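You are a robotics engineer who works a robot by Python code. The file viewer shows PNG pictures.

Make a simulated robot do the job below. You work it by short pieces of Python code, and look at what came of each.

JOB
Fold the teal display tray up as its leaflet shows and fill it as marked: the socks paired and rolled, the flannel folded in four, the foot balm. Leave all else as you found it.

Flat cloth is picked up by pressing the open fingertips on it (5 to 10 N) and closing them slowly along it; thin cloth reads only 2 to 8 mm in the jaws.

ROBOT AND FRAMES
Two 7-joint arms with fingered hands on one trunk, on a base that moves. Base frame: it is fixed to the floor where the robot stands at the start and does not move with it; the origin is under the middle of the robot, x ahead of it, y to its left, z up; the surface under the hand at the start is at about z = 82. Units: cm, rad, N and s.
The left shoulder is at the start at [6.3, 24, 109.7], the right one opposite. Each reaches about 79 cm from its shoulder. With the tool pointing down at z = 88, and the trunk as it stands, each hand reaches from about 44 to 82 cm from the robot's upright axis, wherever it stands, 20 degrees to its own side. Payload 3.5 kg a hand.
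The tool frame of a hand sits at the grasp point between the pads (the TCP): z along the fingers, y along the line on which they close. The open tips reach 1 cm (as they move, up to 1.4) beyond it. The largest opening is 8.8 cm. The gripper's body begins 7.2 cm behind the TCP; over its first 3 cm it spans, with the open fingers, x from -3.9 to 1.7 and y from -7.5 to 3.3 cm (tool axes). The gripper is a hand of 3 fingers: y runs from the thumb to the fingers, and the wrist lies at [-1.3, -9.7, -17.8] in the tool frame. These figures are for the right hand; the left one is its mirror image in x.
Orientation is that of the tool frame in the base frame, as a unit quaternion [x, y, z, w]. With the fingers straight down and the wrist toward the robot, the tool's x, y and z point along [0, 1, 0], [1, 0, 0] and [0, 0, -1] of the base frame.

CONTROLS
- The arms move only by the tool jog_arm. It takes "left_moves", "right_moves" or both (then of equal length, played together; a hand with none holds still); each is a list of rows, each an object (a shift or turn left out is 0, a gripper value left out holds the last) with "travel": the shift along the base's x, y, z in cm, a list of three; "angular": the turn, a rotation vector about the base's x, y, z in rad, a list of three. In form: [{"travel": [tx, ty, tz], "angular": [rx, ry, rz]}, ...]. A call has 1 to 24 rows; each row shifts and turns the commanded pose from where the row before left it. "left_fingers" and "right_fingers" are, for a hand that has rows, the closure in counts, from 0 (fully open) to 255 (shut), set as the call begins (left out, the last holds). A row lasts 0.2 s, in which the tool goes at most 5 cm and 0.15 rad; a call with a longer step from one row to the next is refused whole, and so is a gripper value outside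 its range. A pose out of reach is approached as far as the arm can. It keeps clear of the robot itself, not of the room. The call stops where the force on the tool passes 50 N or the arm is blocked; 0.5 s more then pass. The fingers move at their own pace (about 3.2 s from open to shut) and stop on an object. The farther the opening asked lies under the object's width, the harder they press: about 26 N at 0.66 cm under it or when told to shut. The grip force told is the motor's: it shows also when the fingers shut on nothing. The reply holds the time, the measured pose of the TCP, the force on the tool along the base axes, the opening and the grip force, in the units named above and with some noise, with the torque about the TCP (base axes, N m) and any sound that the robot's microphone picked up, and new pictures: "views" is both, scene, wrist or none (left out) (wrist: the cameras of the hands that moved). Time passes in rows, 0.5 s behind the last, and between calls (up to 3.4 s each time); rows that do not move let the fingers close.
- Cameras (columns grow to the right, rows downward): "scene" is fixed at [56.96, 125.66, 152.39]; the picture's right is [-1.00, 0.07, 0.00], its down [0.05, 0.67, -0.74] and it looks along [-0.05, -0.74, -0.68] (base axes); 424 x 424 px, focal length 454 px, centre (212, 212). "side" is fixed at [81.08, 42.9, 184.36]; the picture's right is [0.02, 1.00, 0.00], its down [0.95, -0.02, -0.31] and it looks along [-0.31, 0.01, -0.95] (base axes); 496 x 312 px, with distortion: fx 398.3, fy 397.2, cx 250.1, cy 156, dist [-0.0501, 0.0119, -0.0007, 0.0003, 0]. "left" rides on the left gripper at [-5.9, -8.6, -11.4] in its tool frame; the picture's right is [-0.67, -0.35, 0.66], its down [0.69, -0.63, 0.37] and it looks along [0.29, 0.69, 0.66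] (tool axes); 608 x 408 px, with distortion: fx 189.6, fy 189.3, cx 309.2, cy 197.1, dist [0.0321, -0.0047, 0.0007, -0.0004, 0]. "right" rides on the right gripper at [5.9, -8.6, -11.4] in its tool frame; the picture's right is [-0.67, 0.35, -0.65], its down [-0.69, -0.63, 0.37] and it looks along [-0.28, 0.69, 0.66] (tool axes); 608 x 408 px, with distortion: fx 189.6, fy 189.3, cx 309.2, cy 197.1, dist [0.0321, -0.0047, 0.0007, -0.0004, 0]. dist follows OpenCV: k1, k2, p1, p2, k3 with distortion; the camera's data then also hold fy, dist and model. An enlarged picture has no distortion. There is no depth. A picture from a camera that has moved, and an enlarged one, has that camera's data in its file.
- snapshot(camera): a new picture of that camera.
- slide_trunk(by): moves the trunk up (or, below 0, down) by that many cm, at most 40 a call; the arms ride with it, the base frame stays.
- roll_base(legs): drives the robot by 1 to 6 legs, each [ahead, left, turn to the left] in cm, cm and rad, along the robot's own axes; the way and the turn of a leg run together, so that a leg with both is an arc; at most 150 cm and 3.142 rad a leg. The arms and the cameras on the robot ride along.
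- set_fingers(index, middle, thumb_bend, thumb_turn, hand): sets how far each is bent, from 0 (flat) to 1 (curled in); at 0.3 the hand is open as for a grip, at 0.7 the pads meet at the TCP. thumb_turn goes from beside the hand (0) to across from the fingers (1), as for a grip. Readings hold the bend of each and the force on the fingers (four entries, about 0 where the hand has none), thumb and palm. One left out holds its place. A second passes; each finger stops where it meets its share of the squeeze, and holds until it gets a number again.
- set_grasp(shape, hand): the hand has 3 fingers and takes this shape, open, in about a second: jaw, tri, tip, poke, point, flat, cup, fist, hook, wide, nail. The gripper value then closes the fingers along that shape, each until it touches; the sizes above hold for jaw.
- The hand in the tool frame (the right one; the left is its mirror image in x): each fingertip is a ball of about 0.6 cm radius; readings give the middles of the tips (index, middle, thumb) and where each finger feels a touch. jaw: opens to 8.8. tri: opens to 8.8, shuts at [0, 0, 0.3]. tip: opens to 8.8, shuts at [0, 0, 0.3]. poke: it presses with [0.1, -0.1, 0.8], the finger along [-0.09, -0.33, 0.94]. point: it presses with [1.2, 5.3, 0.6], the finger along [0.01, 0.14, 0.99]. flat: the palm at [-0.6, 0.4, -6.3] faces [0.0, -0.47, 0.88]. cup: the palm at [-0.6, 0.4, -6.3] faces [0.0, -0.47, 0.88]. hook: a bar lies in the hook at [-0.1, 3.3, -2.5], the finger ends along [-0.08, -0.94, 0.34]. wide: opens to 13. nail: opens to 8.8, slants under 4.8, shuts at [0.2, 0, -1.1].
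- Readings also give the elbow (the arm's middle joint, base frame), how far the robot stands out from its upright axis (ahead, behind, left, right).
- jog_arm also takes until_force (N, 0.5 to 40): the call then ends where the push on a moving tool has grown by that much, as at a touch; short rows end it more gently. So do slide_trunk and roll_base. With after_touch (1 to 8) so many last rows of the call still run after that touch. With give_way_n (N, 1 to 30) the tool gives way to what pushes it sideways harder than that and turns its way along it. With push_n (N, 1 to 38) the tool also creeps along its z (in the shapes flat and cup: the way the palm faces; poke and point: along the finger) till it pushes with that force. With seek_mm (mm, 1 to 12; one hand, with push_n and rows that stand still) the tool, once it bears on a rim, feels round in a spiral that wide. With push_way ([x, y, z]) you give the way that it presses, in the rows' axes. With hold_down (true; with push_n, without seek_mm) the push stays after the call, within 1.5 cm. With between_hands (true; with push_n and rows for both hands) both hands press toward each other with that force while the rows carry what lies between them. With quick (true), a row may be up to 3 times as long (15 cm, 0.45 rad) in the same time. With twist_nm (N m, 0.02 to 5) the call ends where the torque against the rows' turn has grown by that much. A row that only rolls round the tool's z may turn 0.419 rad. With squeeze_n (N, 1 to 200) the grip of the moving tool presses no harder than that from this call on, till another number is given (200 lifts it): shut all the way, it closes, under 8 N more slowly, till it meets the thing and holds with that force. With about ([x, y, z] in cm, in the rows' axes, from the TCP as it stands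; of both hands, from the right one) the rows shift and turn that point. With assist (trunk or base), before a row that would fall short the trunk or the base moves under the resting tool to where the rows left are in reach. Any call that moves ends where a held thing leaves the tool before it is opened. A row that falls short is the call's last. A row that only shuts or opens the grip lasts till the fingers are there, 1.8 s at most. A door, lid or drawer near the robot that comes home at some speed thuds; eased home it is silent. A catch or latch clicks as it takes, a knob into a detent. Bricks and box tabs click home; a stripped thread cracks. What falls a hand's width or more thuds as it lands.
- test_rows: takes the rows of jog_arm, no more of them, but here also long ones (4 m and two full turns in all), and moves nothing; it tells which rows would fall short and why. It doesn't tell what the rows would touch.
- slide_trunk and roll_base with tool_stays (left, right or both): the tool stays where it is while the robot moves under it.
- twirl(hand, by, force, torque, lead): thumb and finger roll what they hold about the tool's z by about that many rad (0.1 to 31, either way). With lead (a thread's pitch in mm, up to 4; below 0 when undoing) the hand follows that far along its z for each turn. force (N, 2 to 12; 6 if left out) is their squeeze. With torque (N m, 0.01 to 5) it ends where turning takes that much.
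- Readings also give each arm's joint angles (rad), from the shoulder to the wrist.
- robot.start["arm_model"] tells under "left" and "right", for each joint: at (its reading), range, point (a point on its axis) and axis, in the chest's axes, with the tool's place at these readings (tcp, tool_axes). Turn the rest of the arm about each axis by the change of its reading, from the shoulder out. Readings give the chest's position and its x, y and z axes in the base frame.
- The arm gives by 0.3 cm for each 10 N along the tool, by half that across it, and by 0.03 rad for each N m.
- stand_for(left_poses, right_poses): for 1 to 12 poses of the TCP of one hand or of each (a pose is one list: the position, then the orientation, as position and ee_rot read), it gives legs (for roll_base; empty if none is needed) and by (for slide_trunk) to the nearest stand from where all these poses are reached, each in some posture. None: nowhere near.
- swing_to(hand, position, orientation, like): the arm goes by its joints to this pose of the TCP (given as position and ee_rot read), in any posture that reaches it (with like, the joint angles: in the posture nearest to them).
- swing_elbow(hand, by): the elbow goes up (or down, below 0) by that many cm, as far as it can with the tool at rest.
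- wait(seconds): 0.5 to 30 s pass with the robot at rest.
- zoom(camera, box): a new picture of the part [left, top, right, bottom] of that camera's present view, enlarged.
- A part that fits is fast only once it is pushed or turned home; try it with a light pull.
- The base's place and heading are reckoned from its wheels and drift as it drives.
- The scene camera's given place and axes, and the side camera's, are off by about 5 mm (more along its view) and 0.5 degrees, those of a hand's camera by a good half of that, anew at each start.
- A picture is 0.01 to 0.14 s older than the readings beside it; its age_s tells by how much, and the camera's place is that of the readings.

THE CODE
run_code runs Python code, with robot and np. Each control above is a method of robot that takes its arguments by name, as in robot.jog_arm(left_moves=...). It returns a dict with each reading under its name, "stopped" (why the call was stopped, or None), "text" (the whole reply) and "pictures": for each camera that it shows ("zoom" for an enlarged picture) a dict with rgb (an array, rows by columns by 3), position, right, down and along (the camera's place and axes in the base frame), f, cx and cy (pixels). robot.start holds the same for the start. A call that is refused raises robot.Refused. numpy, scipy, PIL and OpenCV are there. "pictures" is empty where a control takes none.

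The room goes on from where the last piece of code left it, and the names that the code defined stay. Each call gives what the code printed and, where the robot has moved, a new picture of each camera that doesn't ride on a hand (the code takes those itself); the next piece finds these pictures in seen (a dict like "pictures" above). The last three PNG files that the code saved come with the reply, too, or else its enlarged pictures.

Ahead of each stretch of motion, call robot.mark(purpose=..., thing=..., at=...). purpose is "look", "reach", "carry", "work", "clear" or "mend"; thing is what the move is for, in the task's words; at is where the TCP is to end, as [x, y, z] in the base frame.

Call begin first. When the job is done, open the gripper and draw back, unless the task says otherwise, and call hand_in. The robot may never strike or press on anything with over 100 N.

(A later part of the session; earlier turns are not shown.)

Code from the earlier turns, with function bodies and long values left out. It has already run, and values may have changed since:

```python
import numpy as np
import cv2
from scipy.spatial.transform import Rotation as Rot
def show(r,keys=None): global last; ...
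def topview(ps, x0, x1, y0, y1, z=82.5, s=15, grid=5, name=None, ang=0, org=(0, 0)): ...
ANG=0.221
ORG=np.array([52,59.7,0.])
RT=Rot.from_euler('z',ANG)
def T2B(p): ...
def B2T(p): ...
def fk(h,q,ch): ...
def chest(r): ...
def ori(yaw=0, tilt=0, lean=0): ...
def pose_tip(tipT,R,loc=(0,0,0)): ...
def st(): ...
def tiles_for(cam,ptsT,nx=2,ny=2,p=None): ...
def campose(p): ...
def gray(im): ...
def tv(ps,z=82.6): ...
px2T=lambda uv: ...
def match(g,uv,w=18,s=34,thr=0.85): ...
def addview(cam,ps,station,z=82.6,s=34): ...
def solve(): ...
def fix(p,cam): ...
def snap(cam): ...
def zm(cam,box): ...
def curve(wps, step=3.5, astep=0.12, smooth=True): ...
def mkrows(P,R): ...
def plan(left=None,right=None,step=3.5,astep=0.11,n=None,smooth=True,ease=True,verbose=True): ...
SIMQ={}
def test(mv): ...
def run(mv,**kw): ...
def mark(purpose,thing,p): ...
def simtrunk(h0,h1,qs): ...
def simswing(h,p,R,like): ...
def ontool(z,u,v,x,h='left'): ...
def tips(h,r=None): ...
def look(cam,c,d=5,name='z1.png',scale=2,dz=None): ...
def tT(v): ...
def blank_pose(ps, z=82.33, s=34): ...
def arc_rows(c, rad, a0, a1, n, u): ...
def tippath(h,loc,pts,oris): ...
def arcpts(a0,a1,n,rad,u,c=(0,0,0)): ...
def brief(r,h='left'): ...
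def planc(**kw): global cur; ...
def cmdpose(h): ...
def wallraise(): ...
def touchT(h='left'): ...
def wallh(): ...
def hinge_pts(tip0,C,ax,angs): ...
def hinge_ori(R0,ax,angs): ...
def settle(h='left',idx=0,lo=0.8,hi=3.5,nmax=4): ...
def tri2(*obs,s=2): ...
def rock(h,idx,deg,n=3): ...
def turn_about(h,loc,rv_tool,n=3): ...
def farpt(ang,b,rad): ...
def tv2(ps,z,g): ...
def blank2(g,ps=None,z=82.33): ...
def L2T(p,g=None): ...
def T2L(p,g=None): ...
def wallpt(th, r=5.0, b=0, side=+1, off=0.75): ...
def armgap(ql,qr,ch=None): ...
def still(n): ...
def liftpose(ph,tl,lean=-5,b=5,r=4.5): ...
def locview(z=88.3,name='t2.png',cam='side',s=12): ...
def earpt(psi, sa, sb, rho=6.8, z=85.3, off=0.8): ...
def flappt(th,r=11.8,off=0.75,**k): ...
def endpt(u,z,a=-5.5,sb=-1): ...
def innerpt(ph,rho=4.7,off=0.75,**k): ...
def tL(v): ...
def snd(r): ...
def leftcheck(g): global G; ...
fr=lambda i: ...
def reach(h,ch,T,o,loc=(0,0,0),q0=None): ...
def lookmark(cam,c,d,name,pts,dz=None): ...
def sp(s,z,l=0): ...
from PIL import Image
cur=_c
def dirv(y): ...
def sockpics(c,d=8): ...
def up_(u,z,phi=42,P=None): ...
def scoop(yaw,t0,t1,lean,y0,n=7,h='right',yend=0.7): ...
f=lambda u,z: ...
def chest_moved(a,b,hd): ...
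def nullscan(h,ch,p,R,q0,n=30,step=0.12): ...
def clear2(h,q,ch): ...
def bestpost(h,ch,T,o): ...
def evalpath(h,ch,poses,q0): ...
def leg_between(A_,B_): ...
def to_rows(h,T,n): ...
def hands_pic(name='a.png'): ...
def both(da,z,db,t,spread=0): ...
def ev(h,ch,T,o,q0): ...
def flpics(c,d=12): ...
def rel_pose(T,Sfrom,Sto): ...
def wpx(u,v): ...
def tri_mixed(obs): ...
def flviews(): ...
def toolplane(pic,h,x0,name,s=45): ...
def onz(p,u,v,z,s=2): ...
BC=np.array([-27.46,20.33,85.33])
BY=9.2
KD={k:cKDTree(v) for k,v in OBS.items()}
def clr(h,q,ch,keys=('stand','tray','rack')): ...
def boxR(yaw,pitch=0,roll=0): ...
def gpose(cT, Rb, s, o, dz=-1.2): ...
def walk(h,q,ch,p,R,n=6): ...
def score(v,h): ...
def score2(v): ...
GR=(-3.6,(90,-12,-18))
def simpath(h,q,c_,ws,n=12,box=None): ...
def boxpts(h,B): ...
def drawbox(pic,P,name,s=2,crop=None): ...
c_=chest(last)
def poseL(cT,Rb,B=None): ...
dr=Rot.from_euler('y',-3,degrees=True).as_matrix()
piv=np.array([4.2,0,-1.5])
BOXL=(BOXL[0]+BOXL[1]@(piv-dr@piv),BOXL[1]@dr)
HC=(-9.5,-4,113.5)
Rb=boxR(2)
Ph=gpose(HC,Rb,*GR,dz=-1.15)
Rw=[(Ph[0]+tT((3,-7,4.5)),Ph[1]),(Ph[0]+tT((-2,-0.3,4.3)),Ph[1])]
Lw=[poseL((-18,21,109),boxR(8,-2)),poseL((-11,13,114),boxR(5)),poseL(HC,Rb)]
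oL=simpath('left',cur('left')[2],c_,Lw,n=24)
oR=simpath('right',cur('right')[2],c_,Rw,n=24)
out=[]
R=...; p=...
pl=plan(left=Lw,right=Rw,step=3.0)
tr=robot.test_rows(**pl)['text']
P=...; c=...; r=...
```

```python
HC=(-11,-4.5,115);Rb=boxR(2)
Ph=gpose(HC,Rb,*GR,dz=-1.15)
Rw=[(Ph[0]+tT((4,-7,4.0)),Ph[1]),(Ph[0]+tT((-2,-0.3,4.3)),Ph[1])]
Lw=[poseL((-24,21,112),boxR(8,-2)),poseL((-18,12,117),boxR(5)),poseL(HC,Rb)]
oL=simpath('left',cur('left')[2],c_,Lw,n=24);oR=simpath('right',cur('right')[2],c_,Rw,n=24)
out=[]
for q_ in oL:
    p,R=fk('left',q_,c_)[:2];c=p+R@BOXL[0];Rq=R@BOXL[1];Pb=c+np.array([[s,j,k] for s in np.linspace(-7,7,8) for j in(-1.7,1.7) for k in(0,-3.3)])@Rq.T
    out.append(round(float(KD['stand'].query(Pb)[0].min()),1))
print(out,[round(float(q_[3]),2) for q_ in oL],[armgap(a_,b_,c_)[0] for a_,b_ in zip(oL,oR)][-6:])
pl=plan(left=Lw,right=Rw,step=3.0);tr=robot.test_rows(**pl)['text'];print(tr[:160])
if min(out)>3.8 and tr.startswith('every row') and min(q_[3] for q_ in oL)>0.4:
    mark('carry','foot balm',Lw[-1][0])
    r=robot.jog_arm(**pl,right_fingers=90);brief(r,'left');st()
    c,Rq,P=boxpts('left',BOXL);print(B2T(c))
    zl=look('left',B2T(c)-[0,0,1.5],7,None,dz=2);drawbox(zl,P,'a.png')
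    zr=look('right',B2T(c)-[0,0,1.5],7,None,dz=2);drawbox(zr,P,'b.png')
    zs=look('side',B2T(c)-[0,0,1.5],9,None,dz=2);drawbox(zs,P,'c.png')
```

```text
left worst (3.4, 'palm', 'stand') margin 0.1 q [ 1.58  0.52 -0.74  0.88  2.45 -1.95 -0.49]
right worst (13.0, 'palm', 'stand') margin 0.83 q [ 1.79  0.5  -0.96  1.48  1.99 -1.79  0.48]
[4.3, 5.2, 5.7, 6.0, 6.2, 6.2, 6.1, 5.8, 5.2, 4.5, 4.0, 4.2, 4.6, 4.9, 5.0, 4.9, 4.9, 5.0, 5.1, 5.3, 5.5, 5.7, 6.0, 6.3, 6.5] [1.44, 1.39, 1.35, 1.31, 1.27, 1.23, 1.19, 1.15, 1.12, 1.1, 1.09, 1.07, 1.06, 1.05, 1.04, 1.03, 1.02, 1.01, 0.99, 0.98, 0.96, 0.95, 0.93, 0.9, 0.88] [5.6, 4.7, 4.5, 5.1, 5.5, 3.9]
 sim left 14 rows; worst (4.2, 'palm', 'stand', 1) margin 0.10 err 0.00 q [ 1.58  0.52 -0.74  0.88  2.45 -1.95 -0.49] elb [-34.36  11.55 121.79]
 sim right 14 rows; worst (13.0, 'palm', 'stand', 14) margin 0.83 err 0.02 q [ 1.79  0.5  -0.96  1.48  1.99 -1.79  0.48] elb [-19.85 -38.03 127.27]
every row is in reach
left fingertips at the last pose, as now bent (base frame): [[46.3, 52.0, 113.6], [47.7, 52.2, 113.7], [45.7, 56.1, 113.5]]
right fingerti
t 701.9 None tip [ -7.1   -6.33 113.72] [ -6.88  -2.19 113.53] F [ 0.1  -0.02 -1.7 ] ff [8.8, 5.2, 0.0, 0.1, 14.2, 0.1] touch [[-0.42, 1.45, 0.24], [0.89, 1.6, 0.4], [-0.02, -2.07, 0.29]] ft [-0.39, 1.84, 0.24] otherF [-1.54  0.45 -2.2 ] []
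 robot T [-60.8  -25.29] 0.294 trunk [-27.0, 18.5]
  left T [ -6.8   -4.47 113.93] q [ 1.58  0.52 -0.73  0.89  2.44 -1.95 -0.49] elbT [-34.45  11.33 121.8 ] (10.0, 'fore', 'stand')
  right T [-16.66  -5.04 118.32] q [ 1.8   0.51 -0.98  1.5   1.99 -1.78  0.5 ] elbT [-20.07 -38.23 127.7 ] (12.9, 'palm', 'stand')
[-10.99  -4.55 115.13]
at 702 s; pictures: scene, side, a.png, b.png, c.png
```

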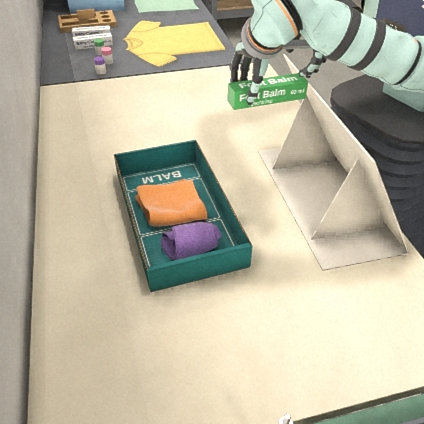

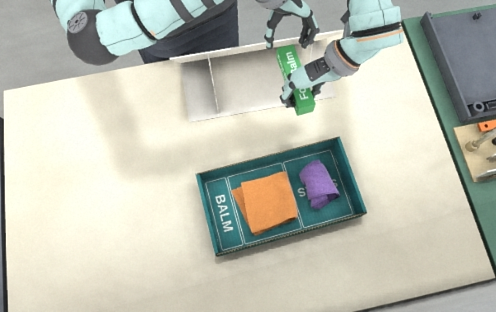

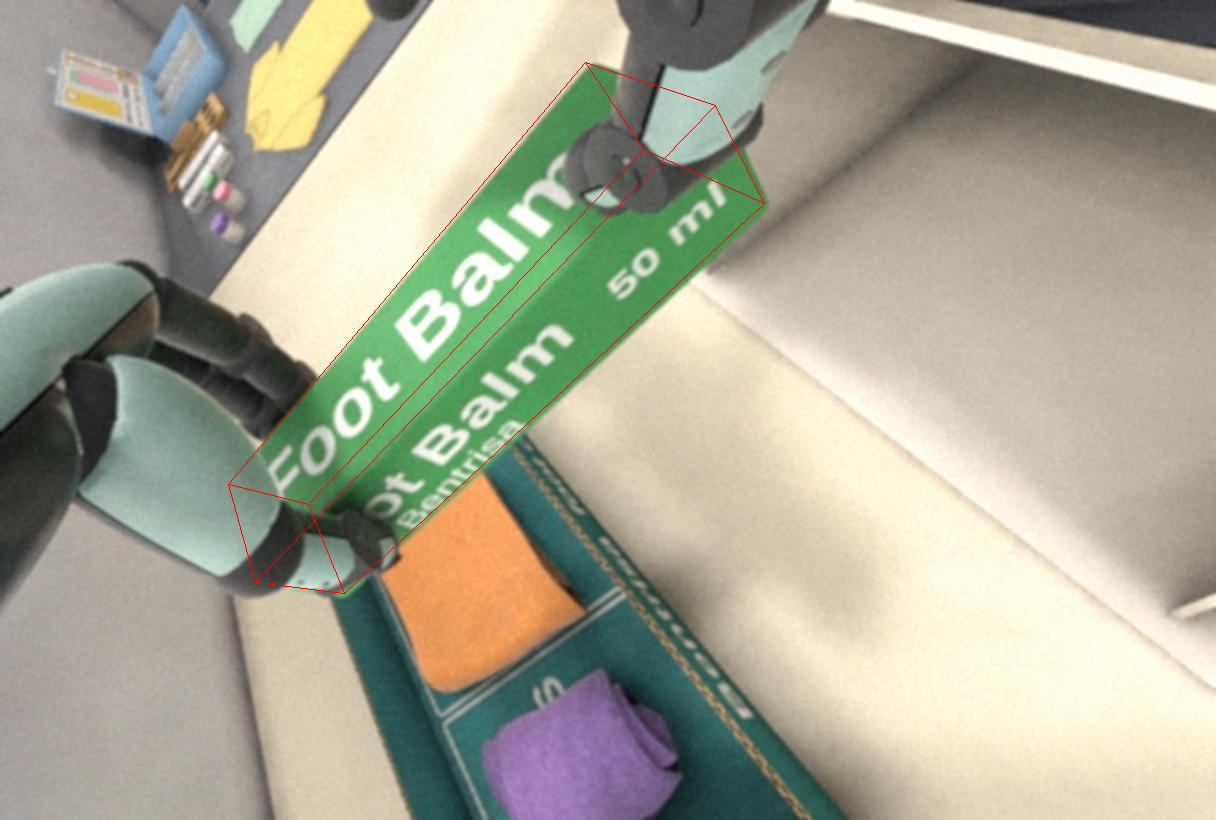

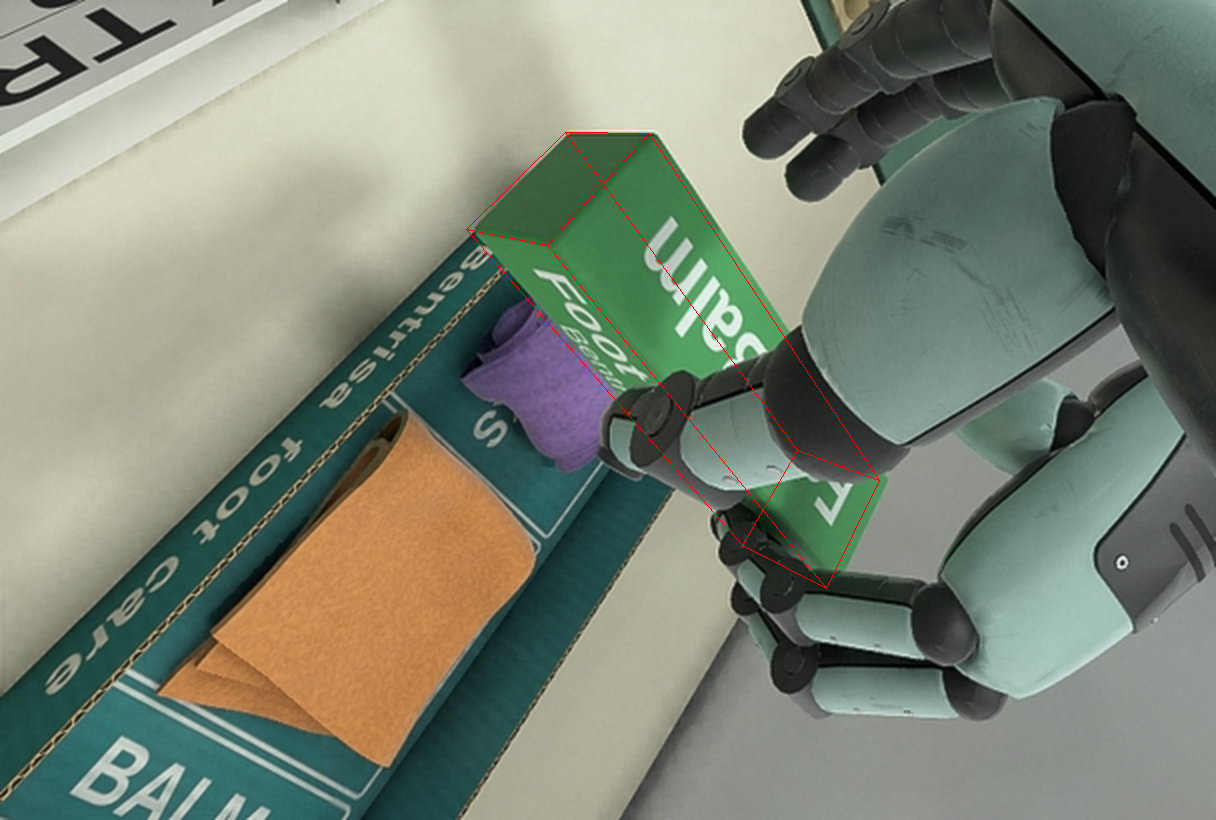

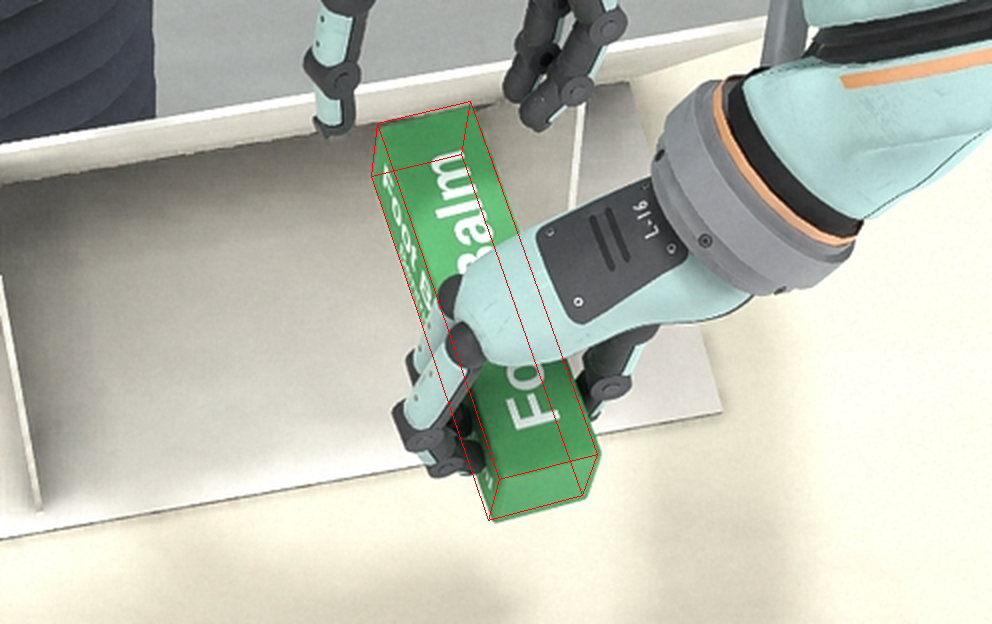

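```python
c,Rq,P=boxpts('left',BOXL);cT=B2T(c)+[0,0.05,0]
Ph=gpose(cT,Rq,-3.4,GR[1],dz=-1.15);print(B2T(Ph[0]))
pl=plan(right=[Ph],n=4);print(armgap(cur('left')[2],SIMQ['right']))
mark('reach','foot balm',Ph[0])
r=robot.jog_arm(**pl);brief(r,'right')
if r['stopped'] is None and max(r['right_finger forces'])<1:
    r=robot.jog_arm(right_moves=still(1),right_fingers=255,squeeze_n=17);brief(r,'right')
print(r['right_grip_width'],r['right_finger_force'],r['right_fingertips'],r['left_finger forces']);st()
c,Rq,P=boxpts('left',BOXL)
zl=look('left',B2T(c)-[0,0,1.5],7,None,dz=2);drawbox(zl,P,'a.png')
zr=look('right',B2T(c)-[0,0,1.5],7,None,dz=2);drawbox(zr,P,'b.png')
zc=look('scene',B2T(c)-[0,0,1.5],9,None,dz=2);drawbox(zc,P,'c.png')
```

```text
[-14.38  -4.61 113.98]
 sim right 4 rows; worst (10.5, 'palm', 'stand', 4) margin 0.88 err 0.01 q [ 1.7   0.48 -0.98  1.46  1.88 -1.72  0.4 ] elb [-19.37 -38.2  124.42]
(3.7, 'palm', 'palm')
t 703.8 None tip [-14.9   -1.28 112.89] [-14.22  -7.98 114.5 ] F [-1.3  -0.32 -1.  ] ff [0.0, 0.1, 0.0, 0.1, 0.0, 0.0] touch None ft [0.49, 3.38, 0.28] otherF [ 0.44 -0.3  -2.1 ] []
t 705.6 None tip [-14.88  -2.52 113.2 ] [-14.21  -6.65 114.26] F [-1.11 -0.37 -1.1 ] ff [9.9, 5.0, 0.0, 0.0, 14.9, 0.0] touch [[0.55, 1.85, 0.42], [-0.9, 1.7, 0.39], [-0.04, -1.77, 0.2]] ft [0.51, 2.11, 0.22] otherF [ 0.42 -0.4  -1.9 ] []
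2.89 16.7 [[0.51, 2.11, 0.22], [-0.85, 2.01, 0.32], [-0.02, -2.18, 0.21]] [8.8, 5.2, 0.0, 0.1, 13.9, 0.1]
 robot T [-60.8  -25.29] 0.294 trunk [-27.0, 18.5]
  left T [ -6.8   -4.46 113.95] q [ 1.58  0.52 -0.73  0.89  2.44 -1.95 -0.49] elbT [-34.45  11.33 121.8 ] (9.9, 'fore', 'stand')
  right T [-14.38  -4.49 114.  ] q [ 1.69  0.47 -0.96  1.47  1.87 -1.74  0.41] elbT [-19.59 -37.93 124.1 ] (10.2, 'palm', 'stand')
at 706 s; pictures: scene, side, a.png, b.png, c.png
```

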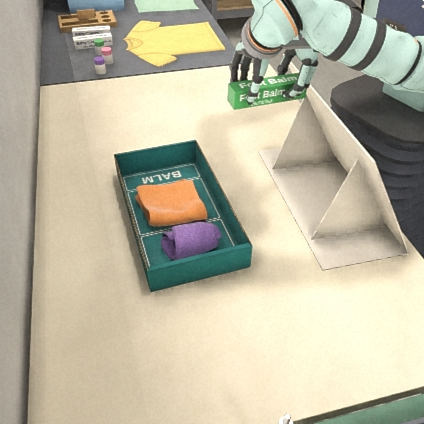

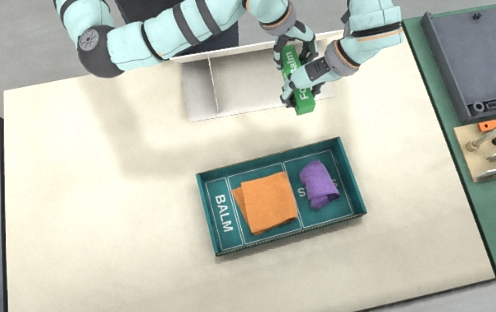

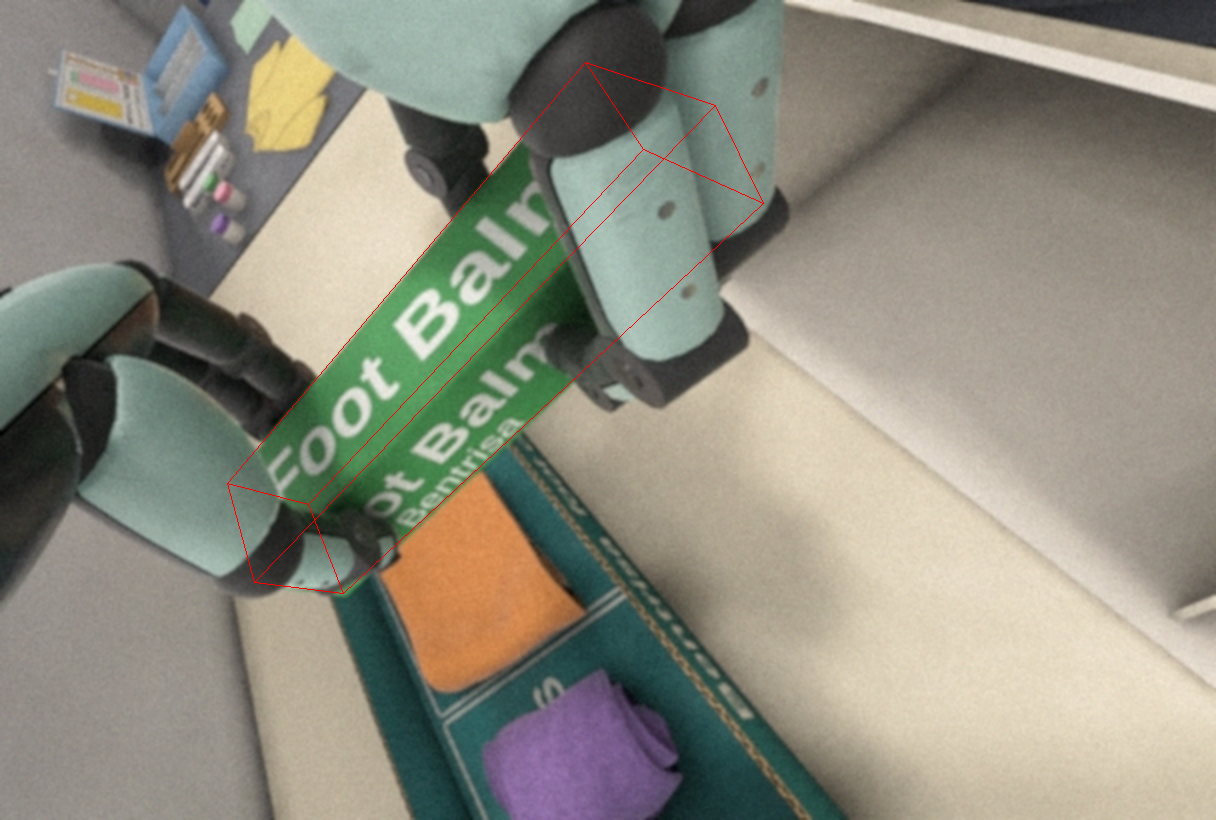

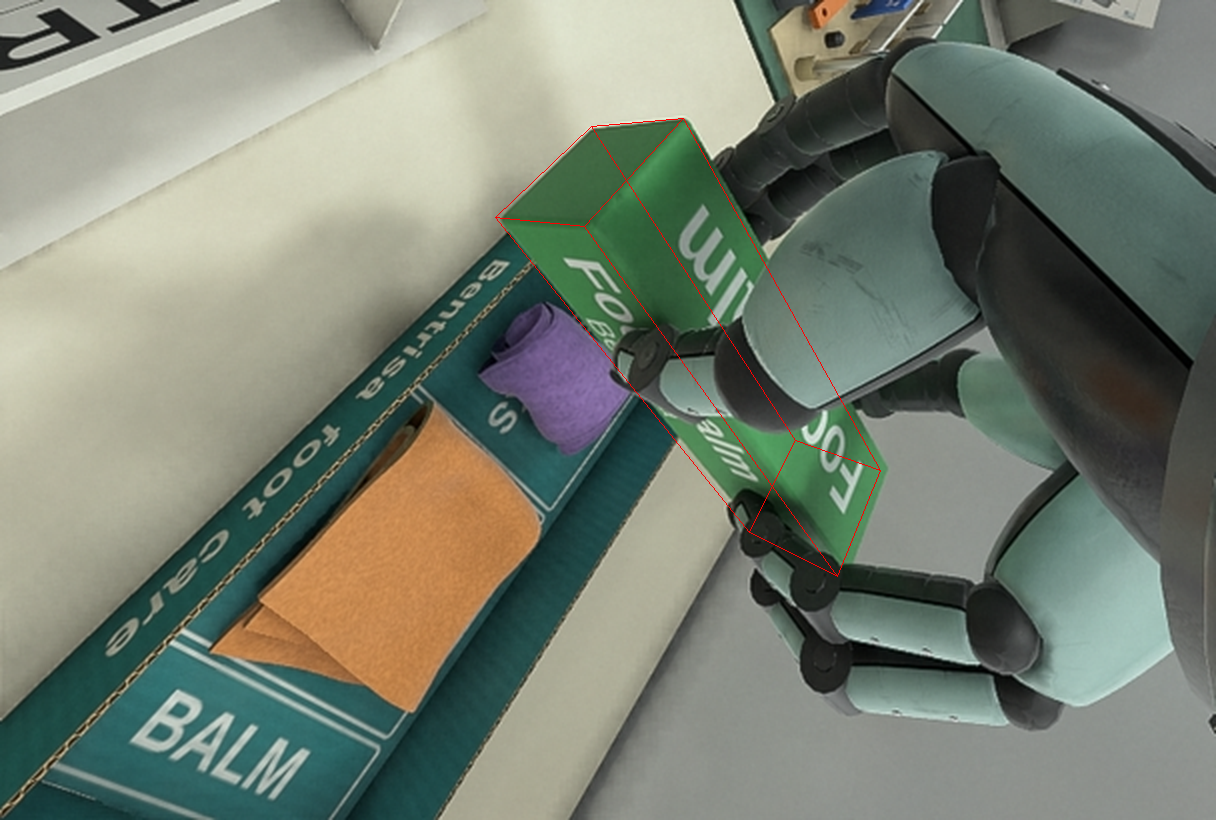

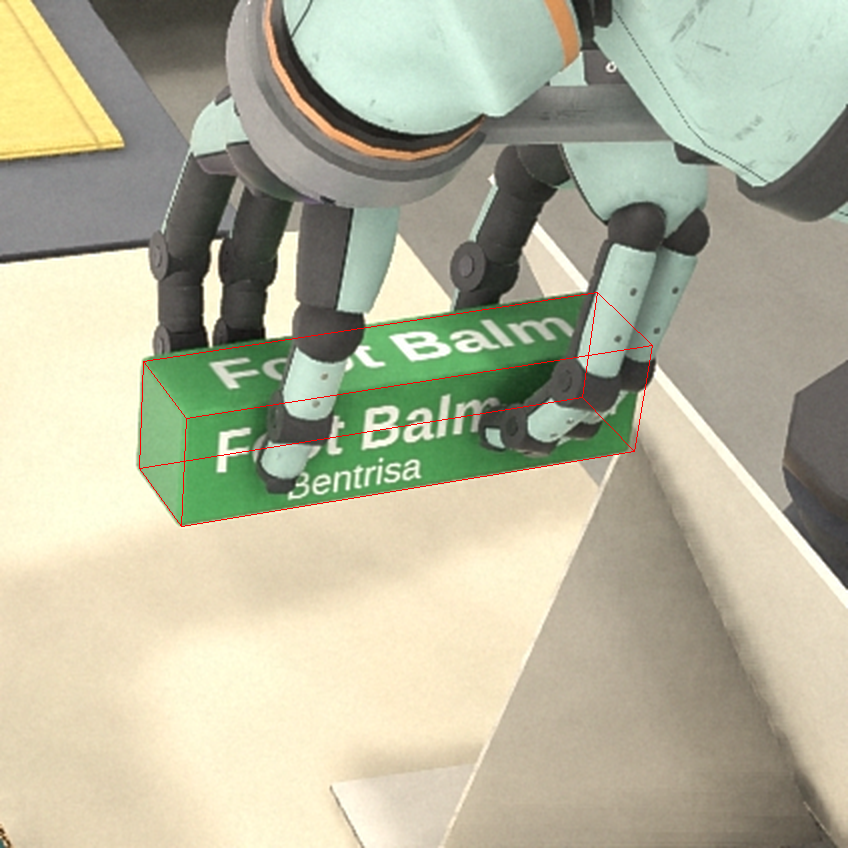

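```python
p,R,q=cur('right');BOXR=(R.T@(c-p),R.T@Rq)
pL,RL,_=cur('left');c_=chest(last)
Lw=[(pL+tT((0.3,0.3,3.0)),RL),(pL+tT((-2,7,6)),ori(-82,2,10)),pose_tip((-24,22,118),ori(-50,-5,12))]
Rw=[(p+tT((0,-0.3,-3.0)),R),poseL((-6.5,-12,107),boxR(2,-1),BOXR),poseL((4.5,-23,96.5),boxR(1.5,-2),BOXR),poseL((6.4,-24.1,92.6),boxR(1.5,-2),BOXR)]
N=18
oL=simpath('left',cur('left')[2],c_,Lw,n=N);oR=simpath('right',cur('right')[2],c_,Rw,n=N)
print([armgap(a_,b_,c_)[0] for a_,b_ in zip(oL,oR)])
pl=plan(left=Lw,right=Rw,n=N)
# tips of the left hand against the box, and the box against the stand
dl=np.cumsum([m['travel'] for m in pl['left_moves']],0);drr=np.cumsum([m['travel'] for m in pl['right_moves']],0)
print(np.round(RT.inv().apply(dl-drr)[:6],1).tolist())
out=[]
for q_ in oR:
    p_,R_=fk('right',q_,c_)[:2];cc=p_+R_@BOXR[0];Rr=R_@BOXR[1];Pb=cc+np.array([[s,j,k] for s in np.linspace(-7,7,8) for j in(-1.7,1.7) for k in(0,-3.3)])@Rr.T
    out.append(round(float(KD['stand'].query(Pb)[0].min()),1))
print(out)
pl={k:still(4)+v for k,v in pl.items()};tr=robot.test_rows(**pl)['text'];print(tr[:100])
```

```text
left worst (9.9, 'fore', 'stand') margin 0.36 q [ 1.15  1.47 -0.52  1.63  2.45 -1.77 -0.17]
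right worst (7.2, 'palm', 'tray') margin 0.87 q [ 1.08  0.72 -0.82  1.27  1.59 -1.31 -0.46]
[4.0, 3.9, 4.1, 4.6, 6.2, 8.9, 11.7, 14.6, 17.6, 20.7, 24.0, 27.3, 30.5, 33.8, 36.3, 36.3, 36.3, 36.4, 36.4]
 sim left 18 rows; worst (11.0, 'fore', 'stand', 1) margin 0.36 err 0.01 q [ 1.15  1.47 -0.52  1.63  2.45 -1.77 -0.17] elb [-57.08  28.83 123.92]
 sim right 18 rows; worst (7.2, 'palm', 'tray', 18) margin 0.87 err 0.02 q [ 1.08  0.72 -0.82  1.27  1.59 -1.31 -0.46] elb [-20.79 -51.59 109.5 ]
[[0.2, 0.1, 2.8], [0.3, 0.5, 5.6], [0.0, 1.7, 7.8], [-1.1, 4.5, 9.9], [-3.0, 8.6, 11.8], [-5.3, 12.8, 13.2]]
[6.3, 5.8, 6.2, 7.0, 7.9, 9.0, 10.3, 11.6, 13.0, 14.5, 16.1, 17.6, 18.6, 19.3, 20.1, 20.8, 21.4, 21.8, 22.1]
every row is in reach
left fingertips at the last pose, as now bent (base frame): [[24.8, 74.5, 117.
at 706 s; pictures: scene, side
```

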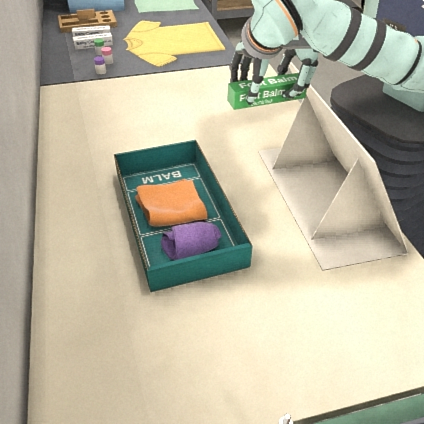

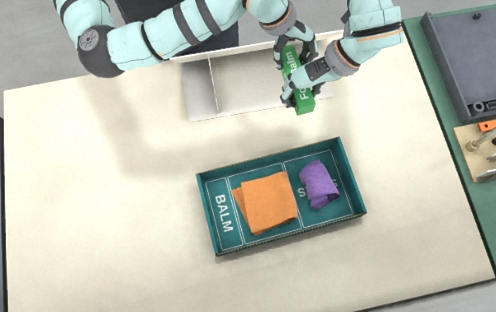

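```python
mark('carry','foot balm',Rw[-1][0])
r=robot.jog_arm(**pl,left_fingers=0);brief(r,'right');st()
c,Rq,P=boxpts('right',BOXR);print(B2T(c))
zr=look('right',B2T(c)-[0,0,4],8,None,dz=5);drawbox(zr,P,'a.png')
zs=look('side',B2T(c)-[0,0,4],10,None,dz=5);drawbox(zs,P,'b.png')
zc=look('scene',B2T(c)-[0,0,4],9,None,dz=5);drawbox(zc,P,'c.png')
```

```text
t 712.1 None tip [  2.6  -22.2   90.46] [  3.17 -26.21  91.59] F [-1.33 -0.01 -2.2 ] ff [10.8, 4.7, 0.1, 0.0, 15.5, 0.0] touch [[0.52, 1.72, 0.31], [-0.87, 1.72, 0.37], [-0.05, -1.82, 0.22]] ft [0.51, 1.99, 0.32] otherF [ 1.08 -1.58 -1.1 ] []
 robot T [-60.8  -25.29] 0.294 trunk [-27.0, 18.5]
  left T [-24.12  22.02 117.96] q [ 1.15  1.46 -0.52  1.64  2.44 -1.77 -0.15] elbT [-57.15  28.93 123.7 ] (13.4, 'palm', 'stand')
  right T [  3.02 -24.04  91.33] q [ 1.09  0.73 -0.85  1.28  1.6  -1.29 -0.46] elbT [-20.93 -51.67 109.9 ] (7.1, 'palm', 'tray')
[  6.39 -24.11  92.56]
at 713 s; pictures: scene, side, a.png, b.png, c.png
```

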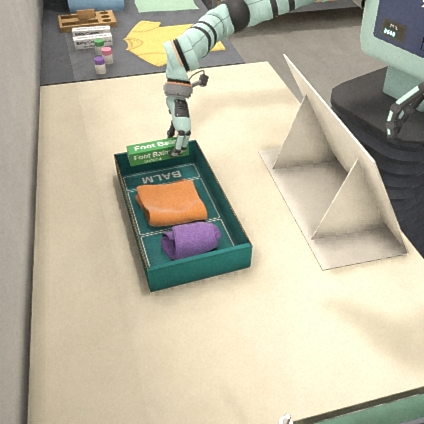

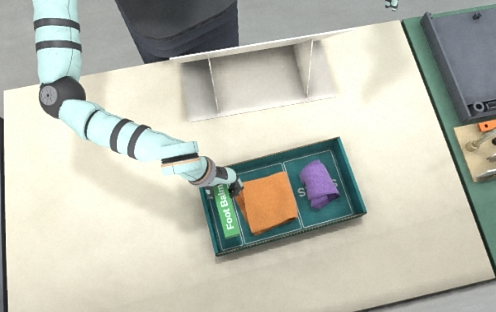

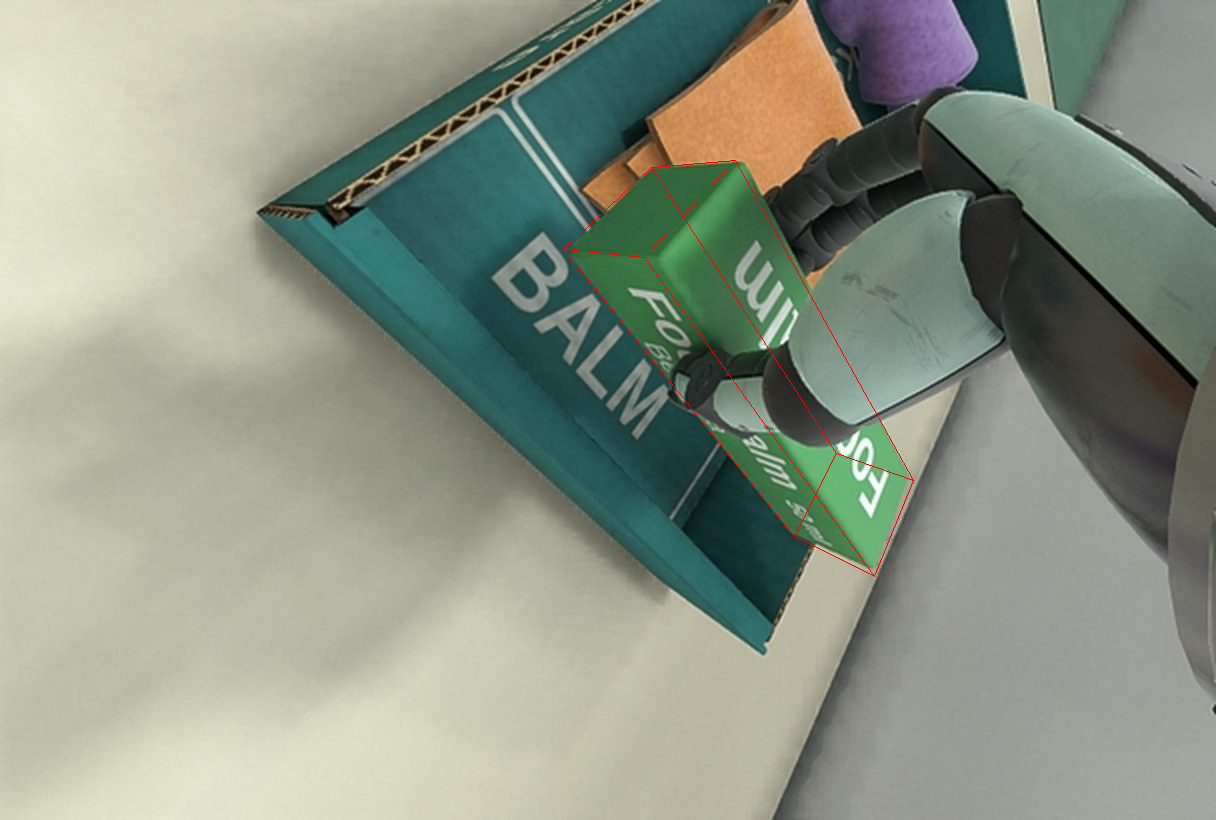

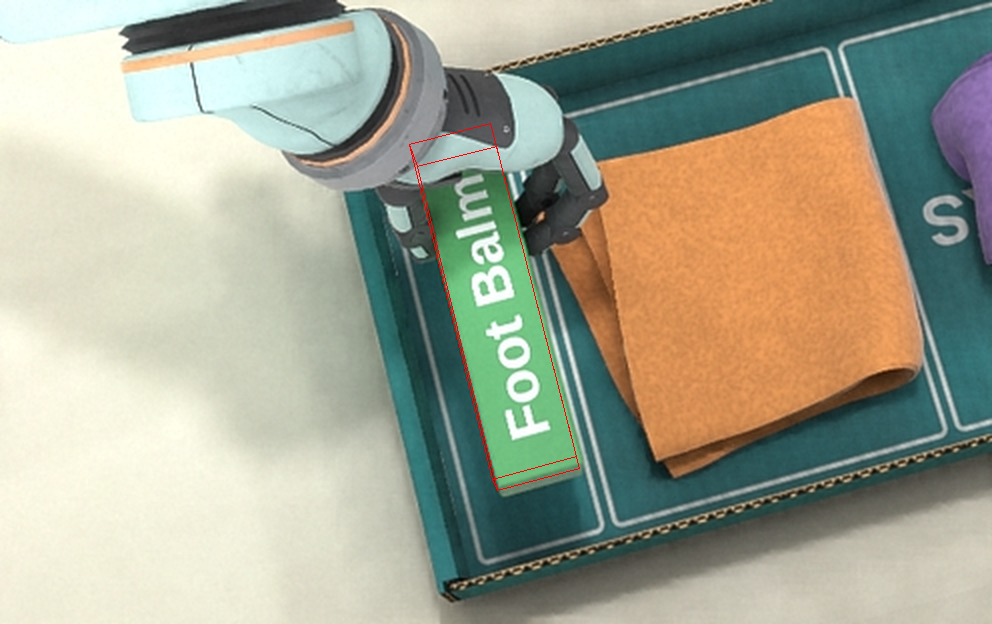

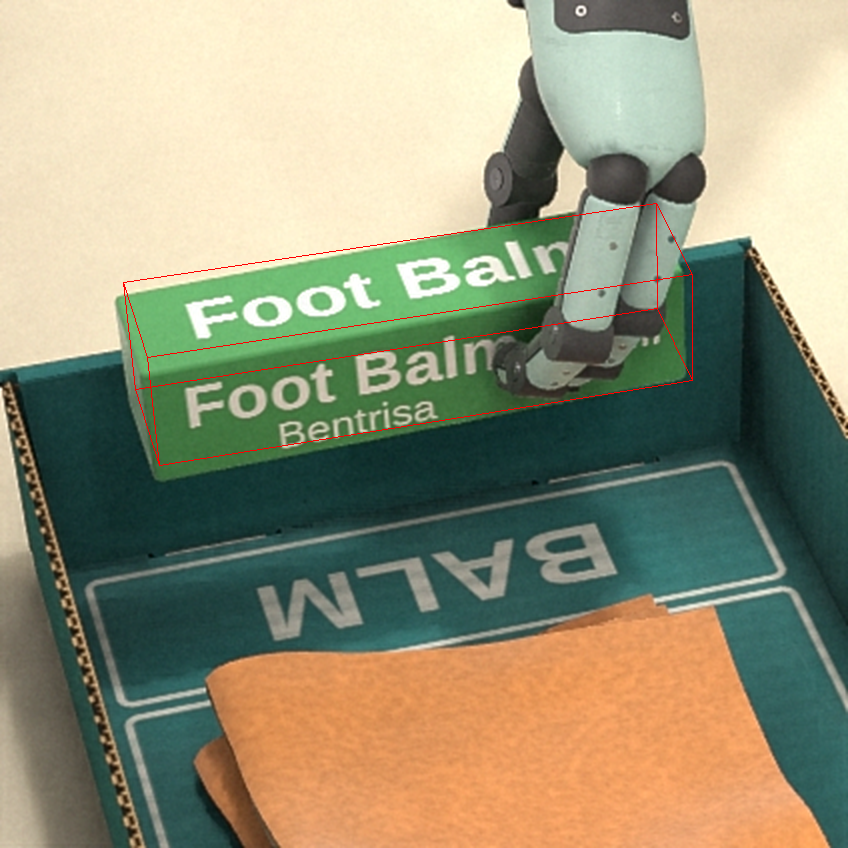

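```python
pr=snap('right')
topview([pr],-6,18,-31,-17,z=82.33,s=40,grid=1,name='a.png',ang=ANG,org=ORG)
topview([pr],-6,18,-31,-17,z=88.8,s=40,grid=1,name='b.png',ang=ANG,org=ORG)
zs=look('side',(4,-25,90),5,None,dz=3);topview([zs],-3,10,-31,-18,z=92.5,s=60,grid=1,name='c.png',ang=ANG,org=ORG)
```

```text
at 716 s; pictures: a.png, b.png, c.png
```

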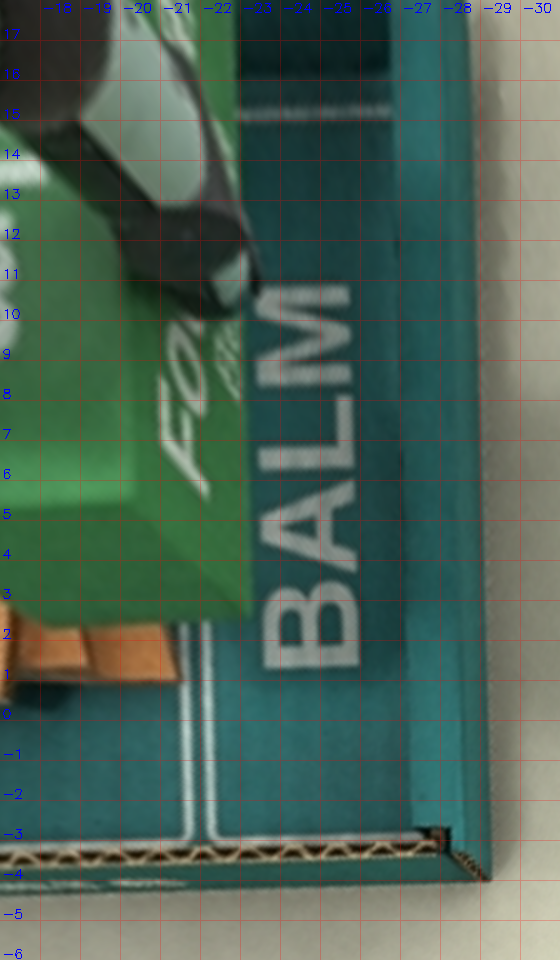

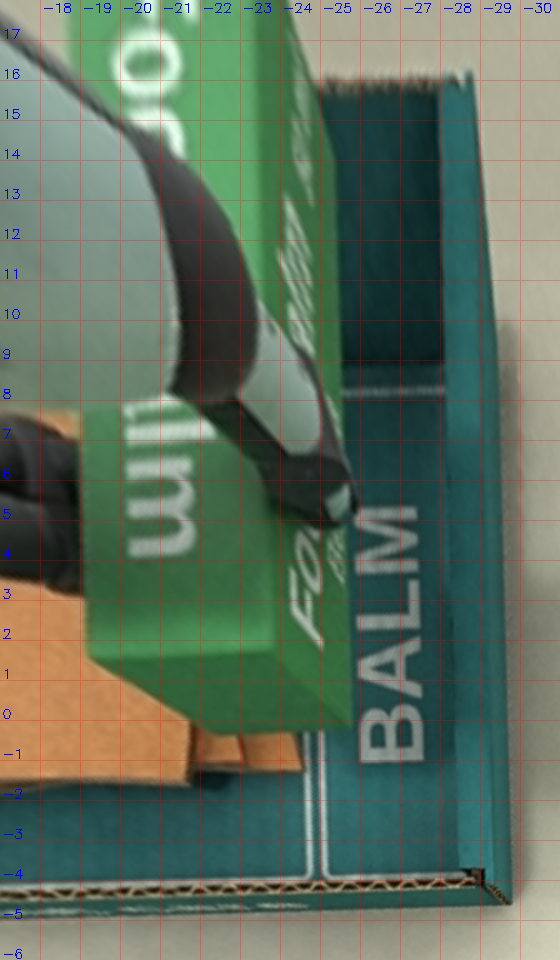

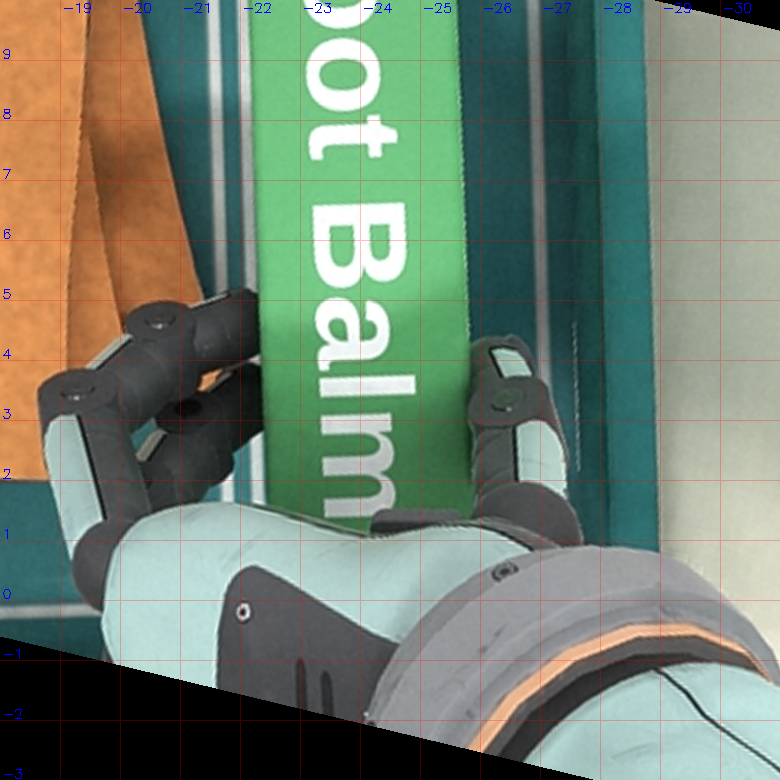

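```python
Pp=poseL((6.3,-24.3,85.55),boxR(1.5,-1.7),BOXR)
mark('carry','foot balm',Pp[0])
r=robot.jog_arm(**plan(right=[Pp],n=12),until_force=5);brief(r,'right');st()
c,Rq,P=boxpts('right',BOXR);print(B2T(c))
zr=look('right',B2T(c)-[0,0,1],8,None,dz=3);drawbox(zr,P,'a.png')
zs=look('side',B2T(c)-[0,0,1],10,None,dz=3);drawbox(zs,P,'b.png')
zc=look('scene',B2T(c)-[0,0,1],9,None,dz=3);drawbox(zc,P,'c.png')
```

```text
sim right 12 rows; worst (2.0, 'palm', 'tray', 12) margin 1.05 err 0.01 q [ 1.01  0.64 -0.86  1.15  1.51 -1.15 -0.6 ] elb [-21.97 -50.45 106.61]
t 719.6 None tip [  2.55 -22.41  83.65] [  3.08 -26.43  84.76] F [ 0.21 -0.46  2.3 ] ff [11.2, 5.4, 0.0, 0.0, 17.1, 0.0] touch [[0.53, 1.68, 0.37], [-0.88, 1.61, 0.32], [-0.03, -1.93, 0.19]] ft [0.51, 1.99, 0.32] otherF [ 0.41 -0.91 -1.4 ] []
 robot T [-60.8  -25.29] 0.294 trunk [-27.0, 18.5]
  left T [-24.18  21.97 118.  ] q [ 1.15  1.46 -0.52  1.64  2.44 -1.77 -0.15] elbT [-57.05  28.91 123.7 ] (13.4, 'palm', 'stand')
  right T [  2.95 -24.26  84.51] q [ 1.    0.65 -0.86  1.17  1.49 -1.14 -0.58] elbT [-22.17 -50.78 106.5 ] (2.1, 'palm', 'tray')
[  6.31 -24.37  85.77]
at 721 s; pictures: scene, side, a.png, b.png, c.png
```

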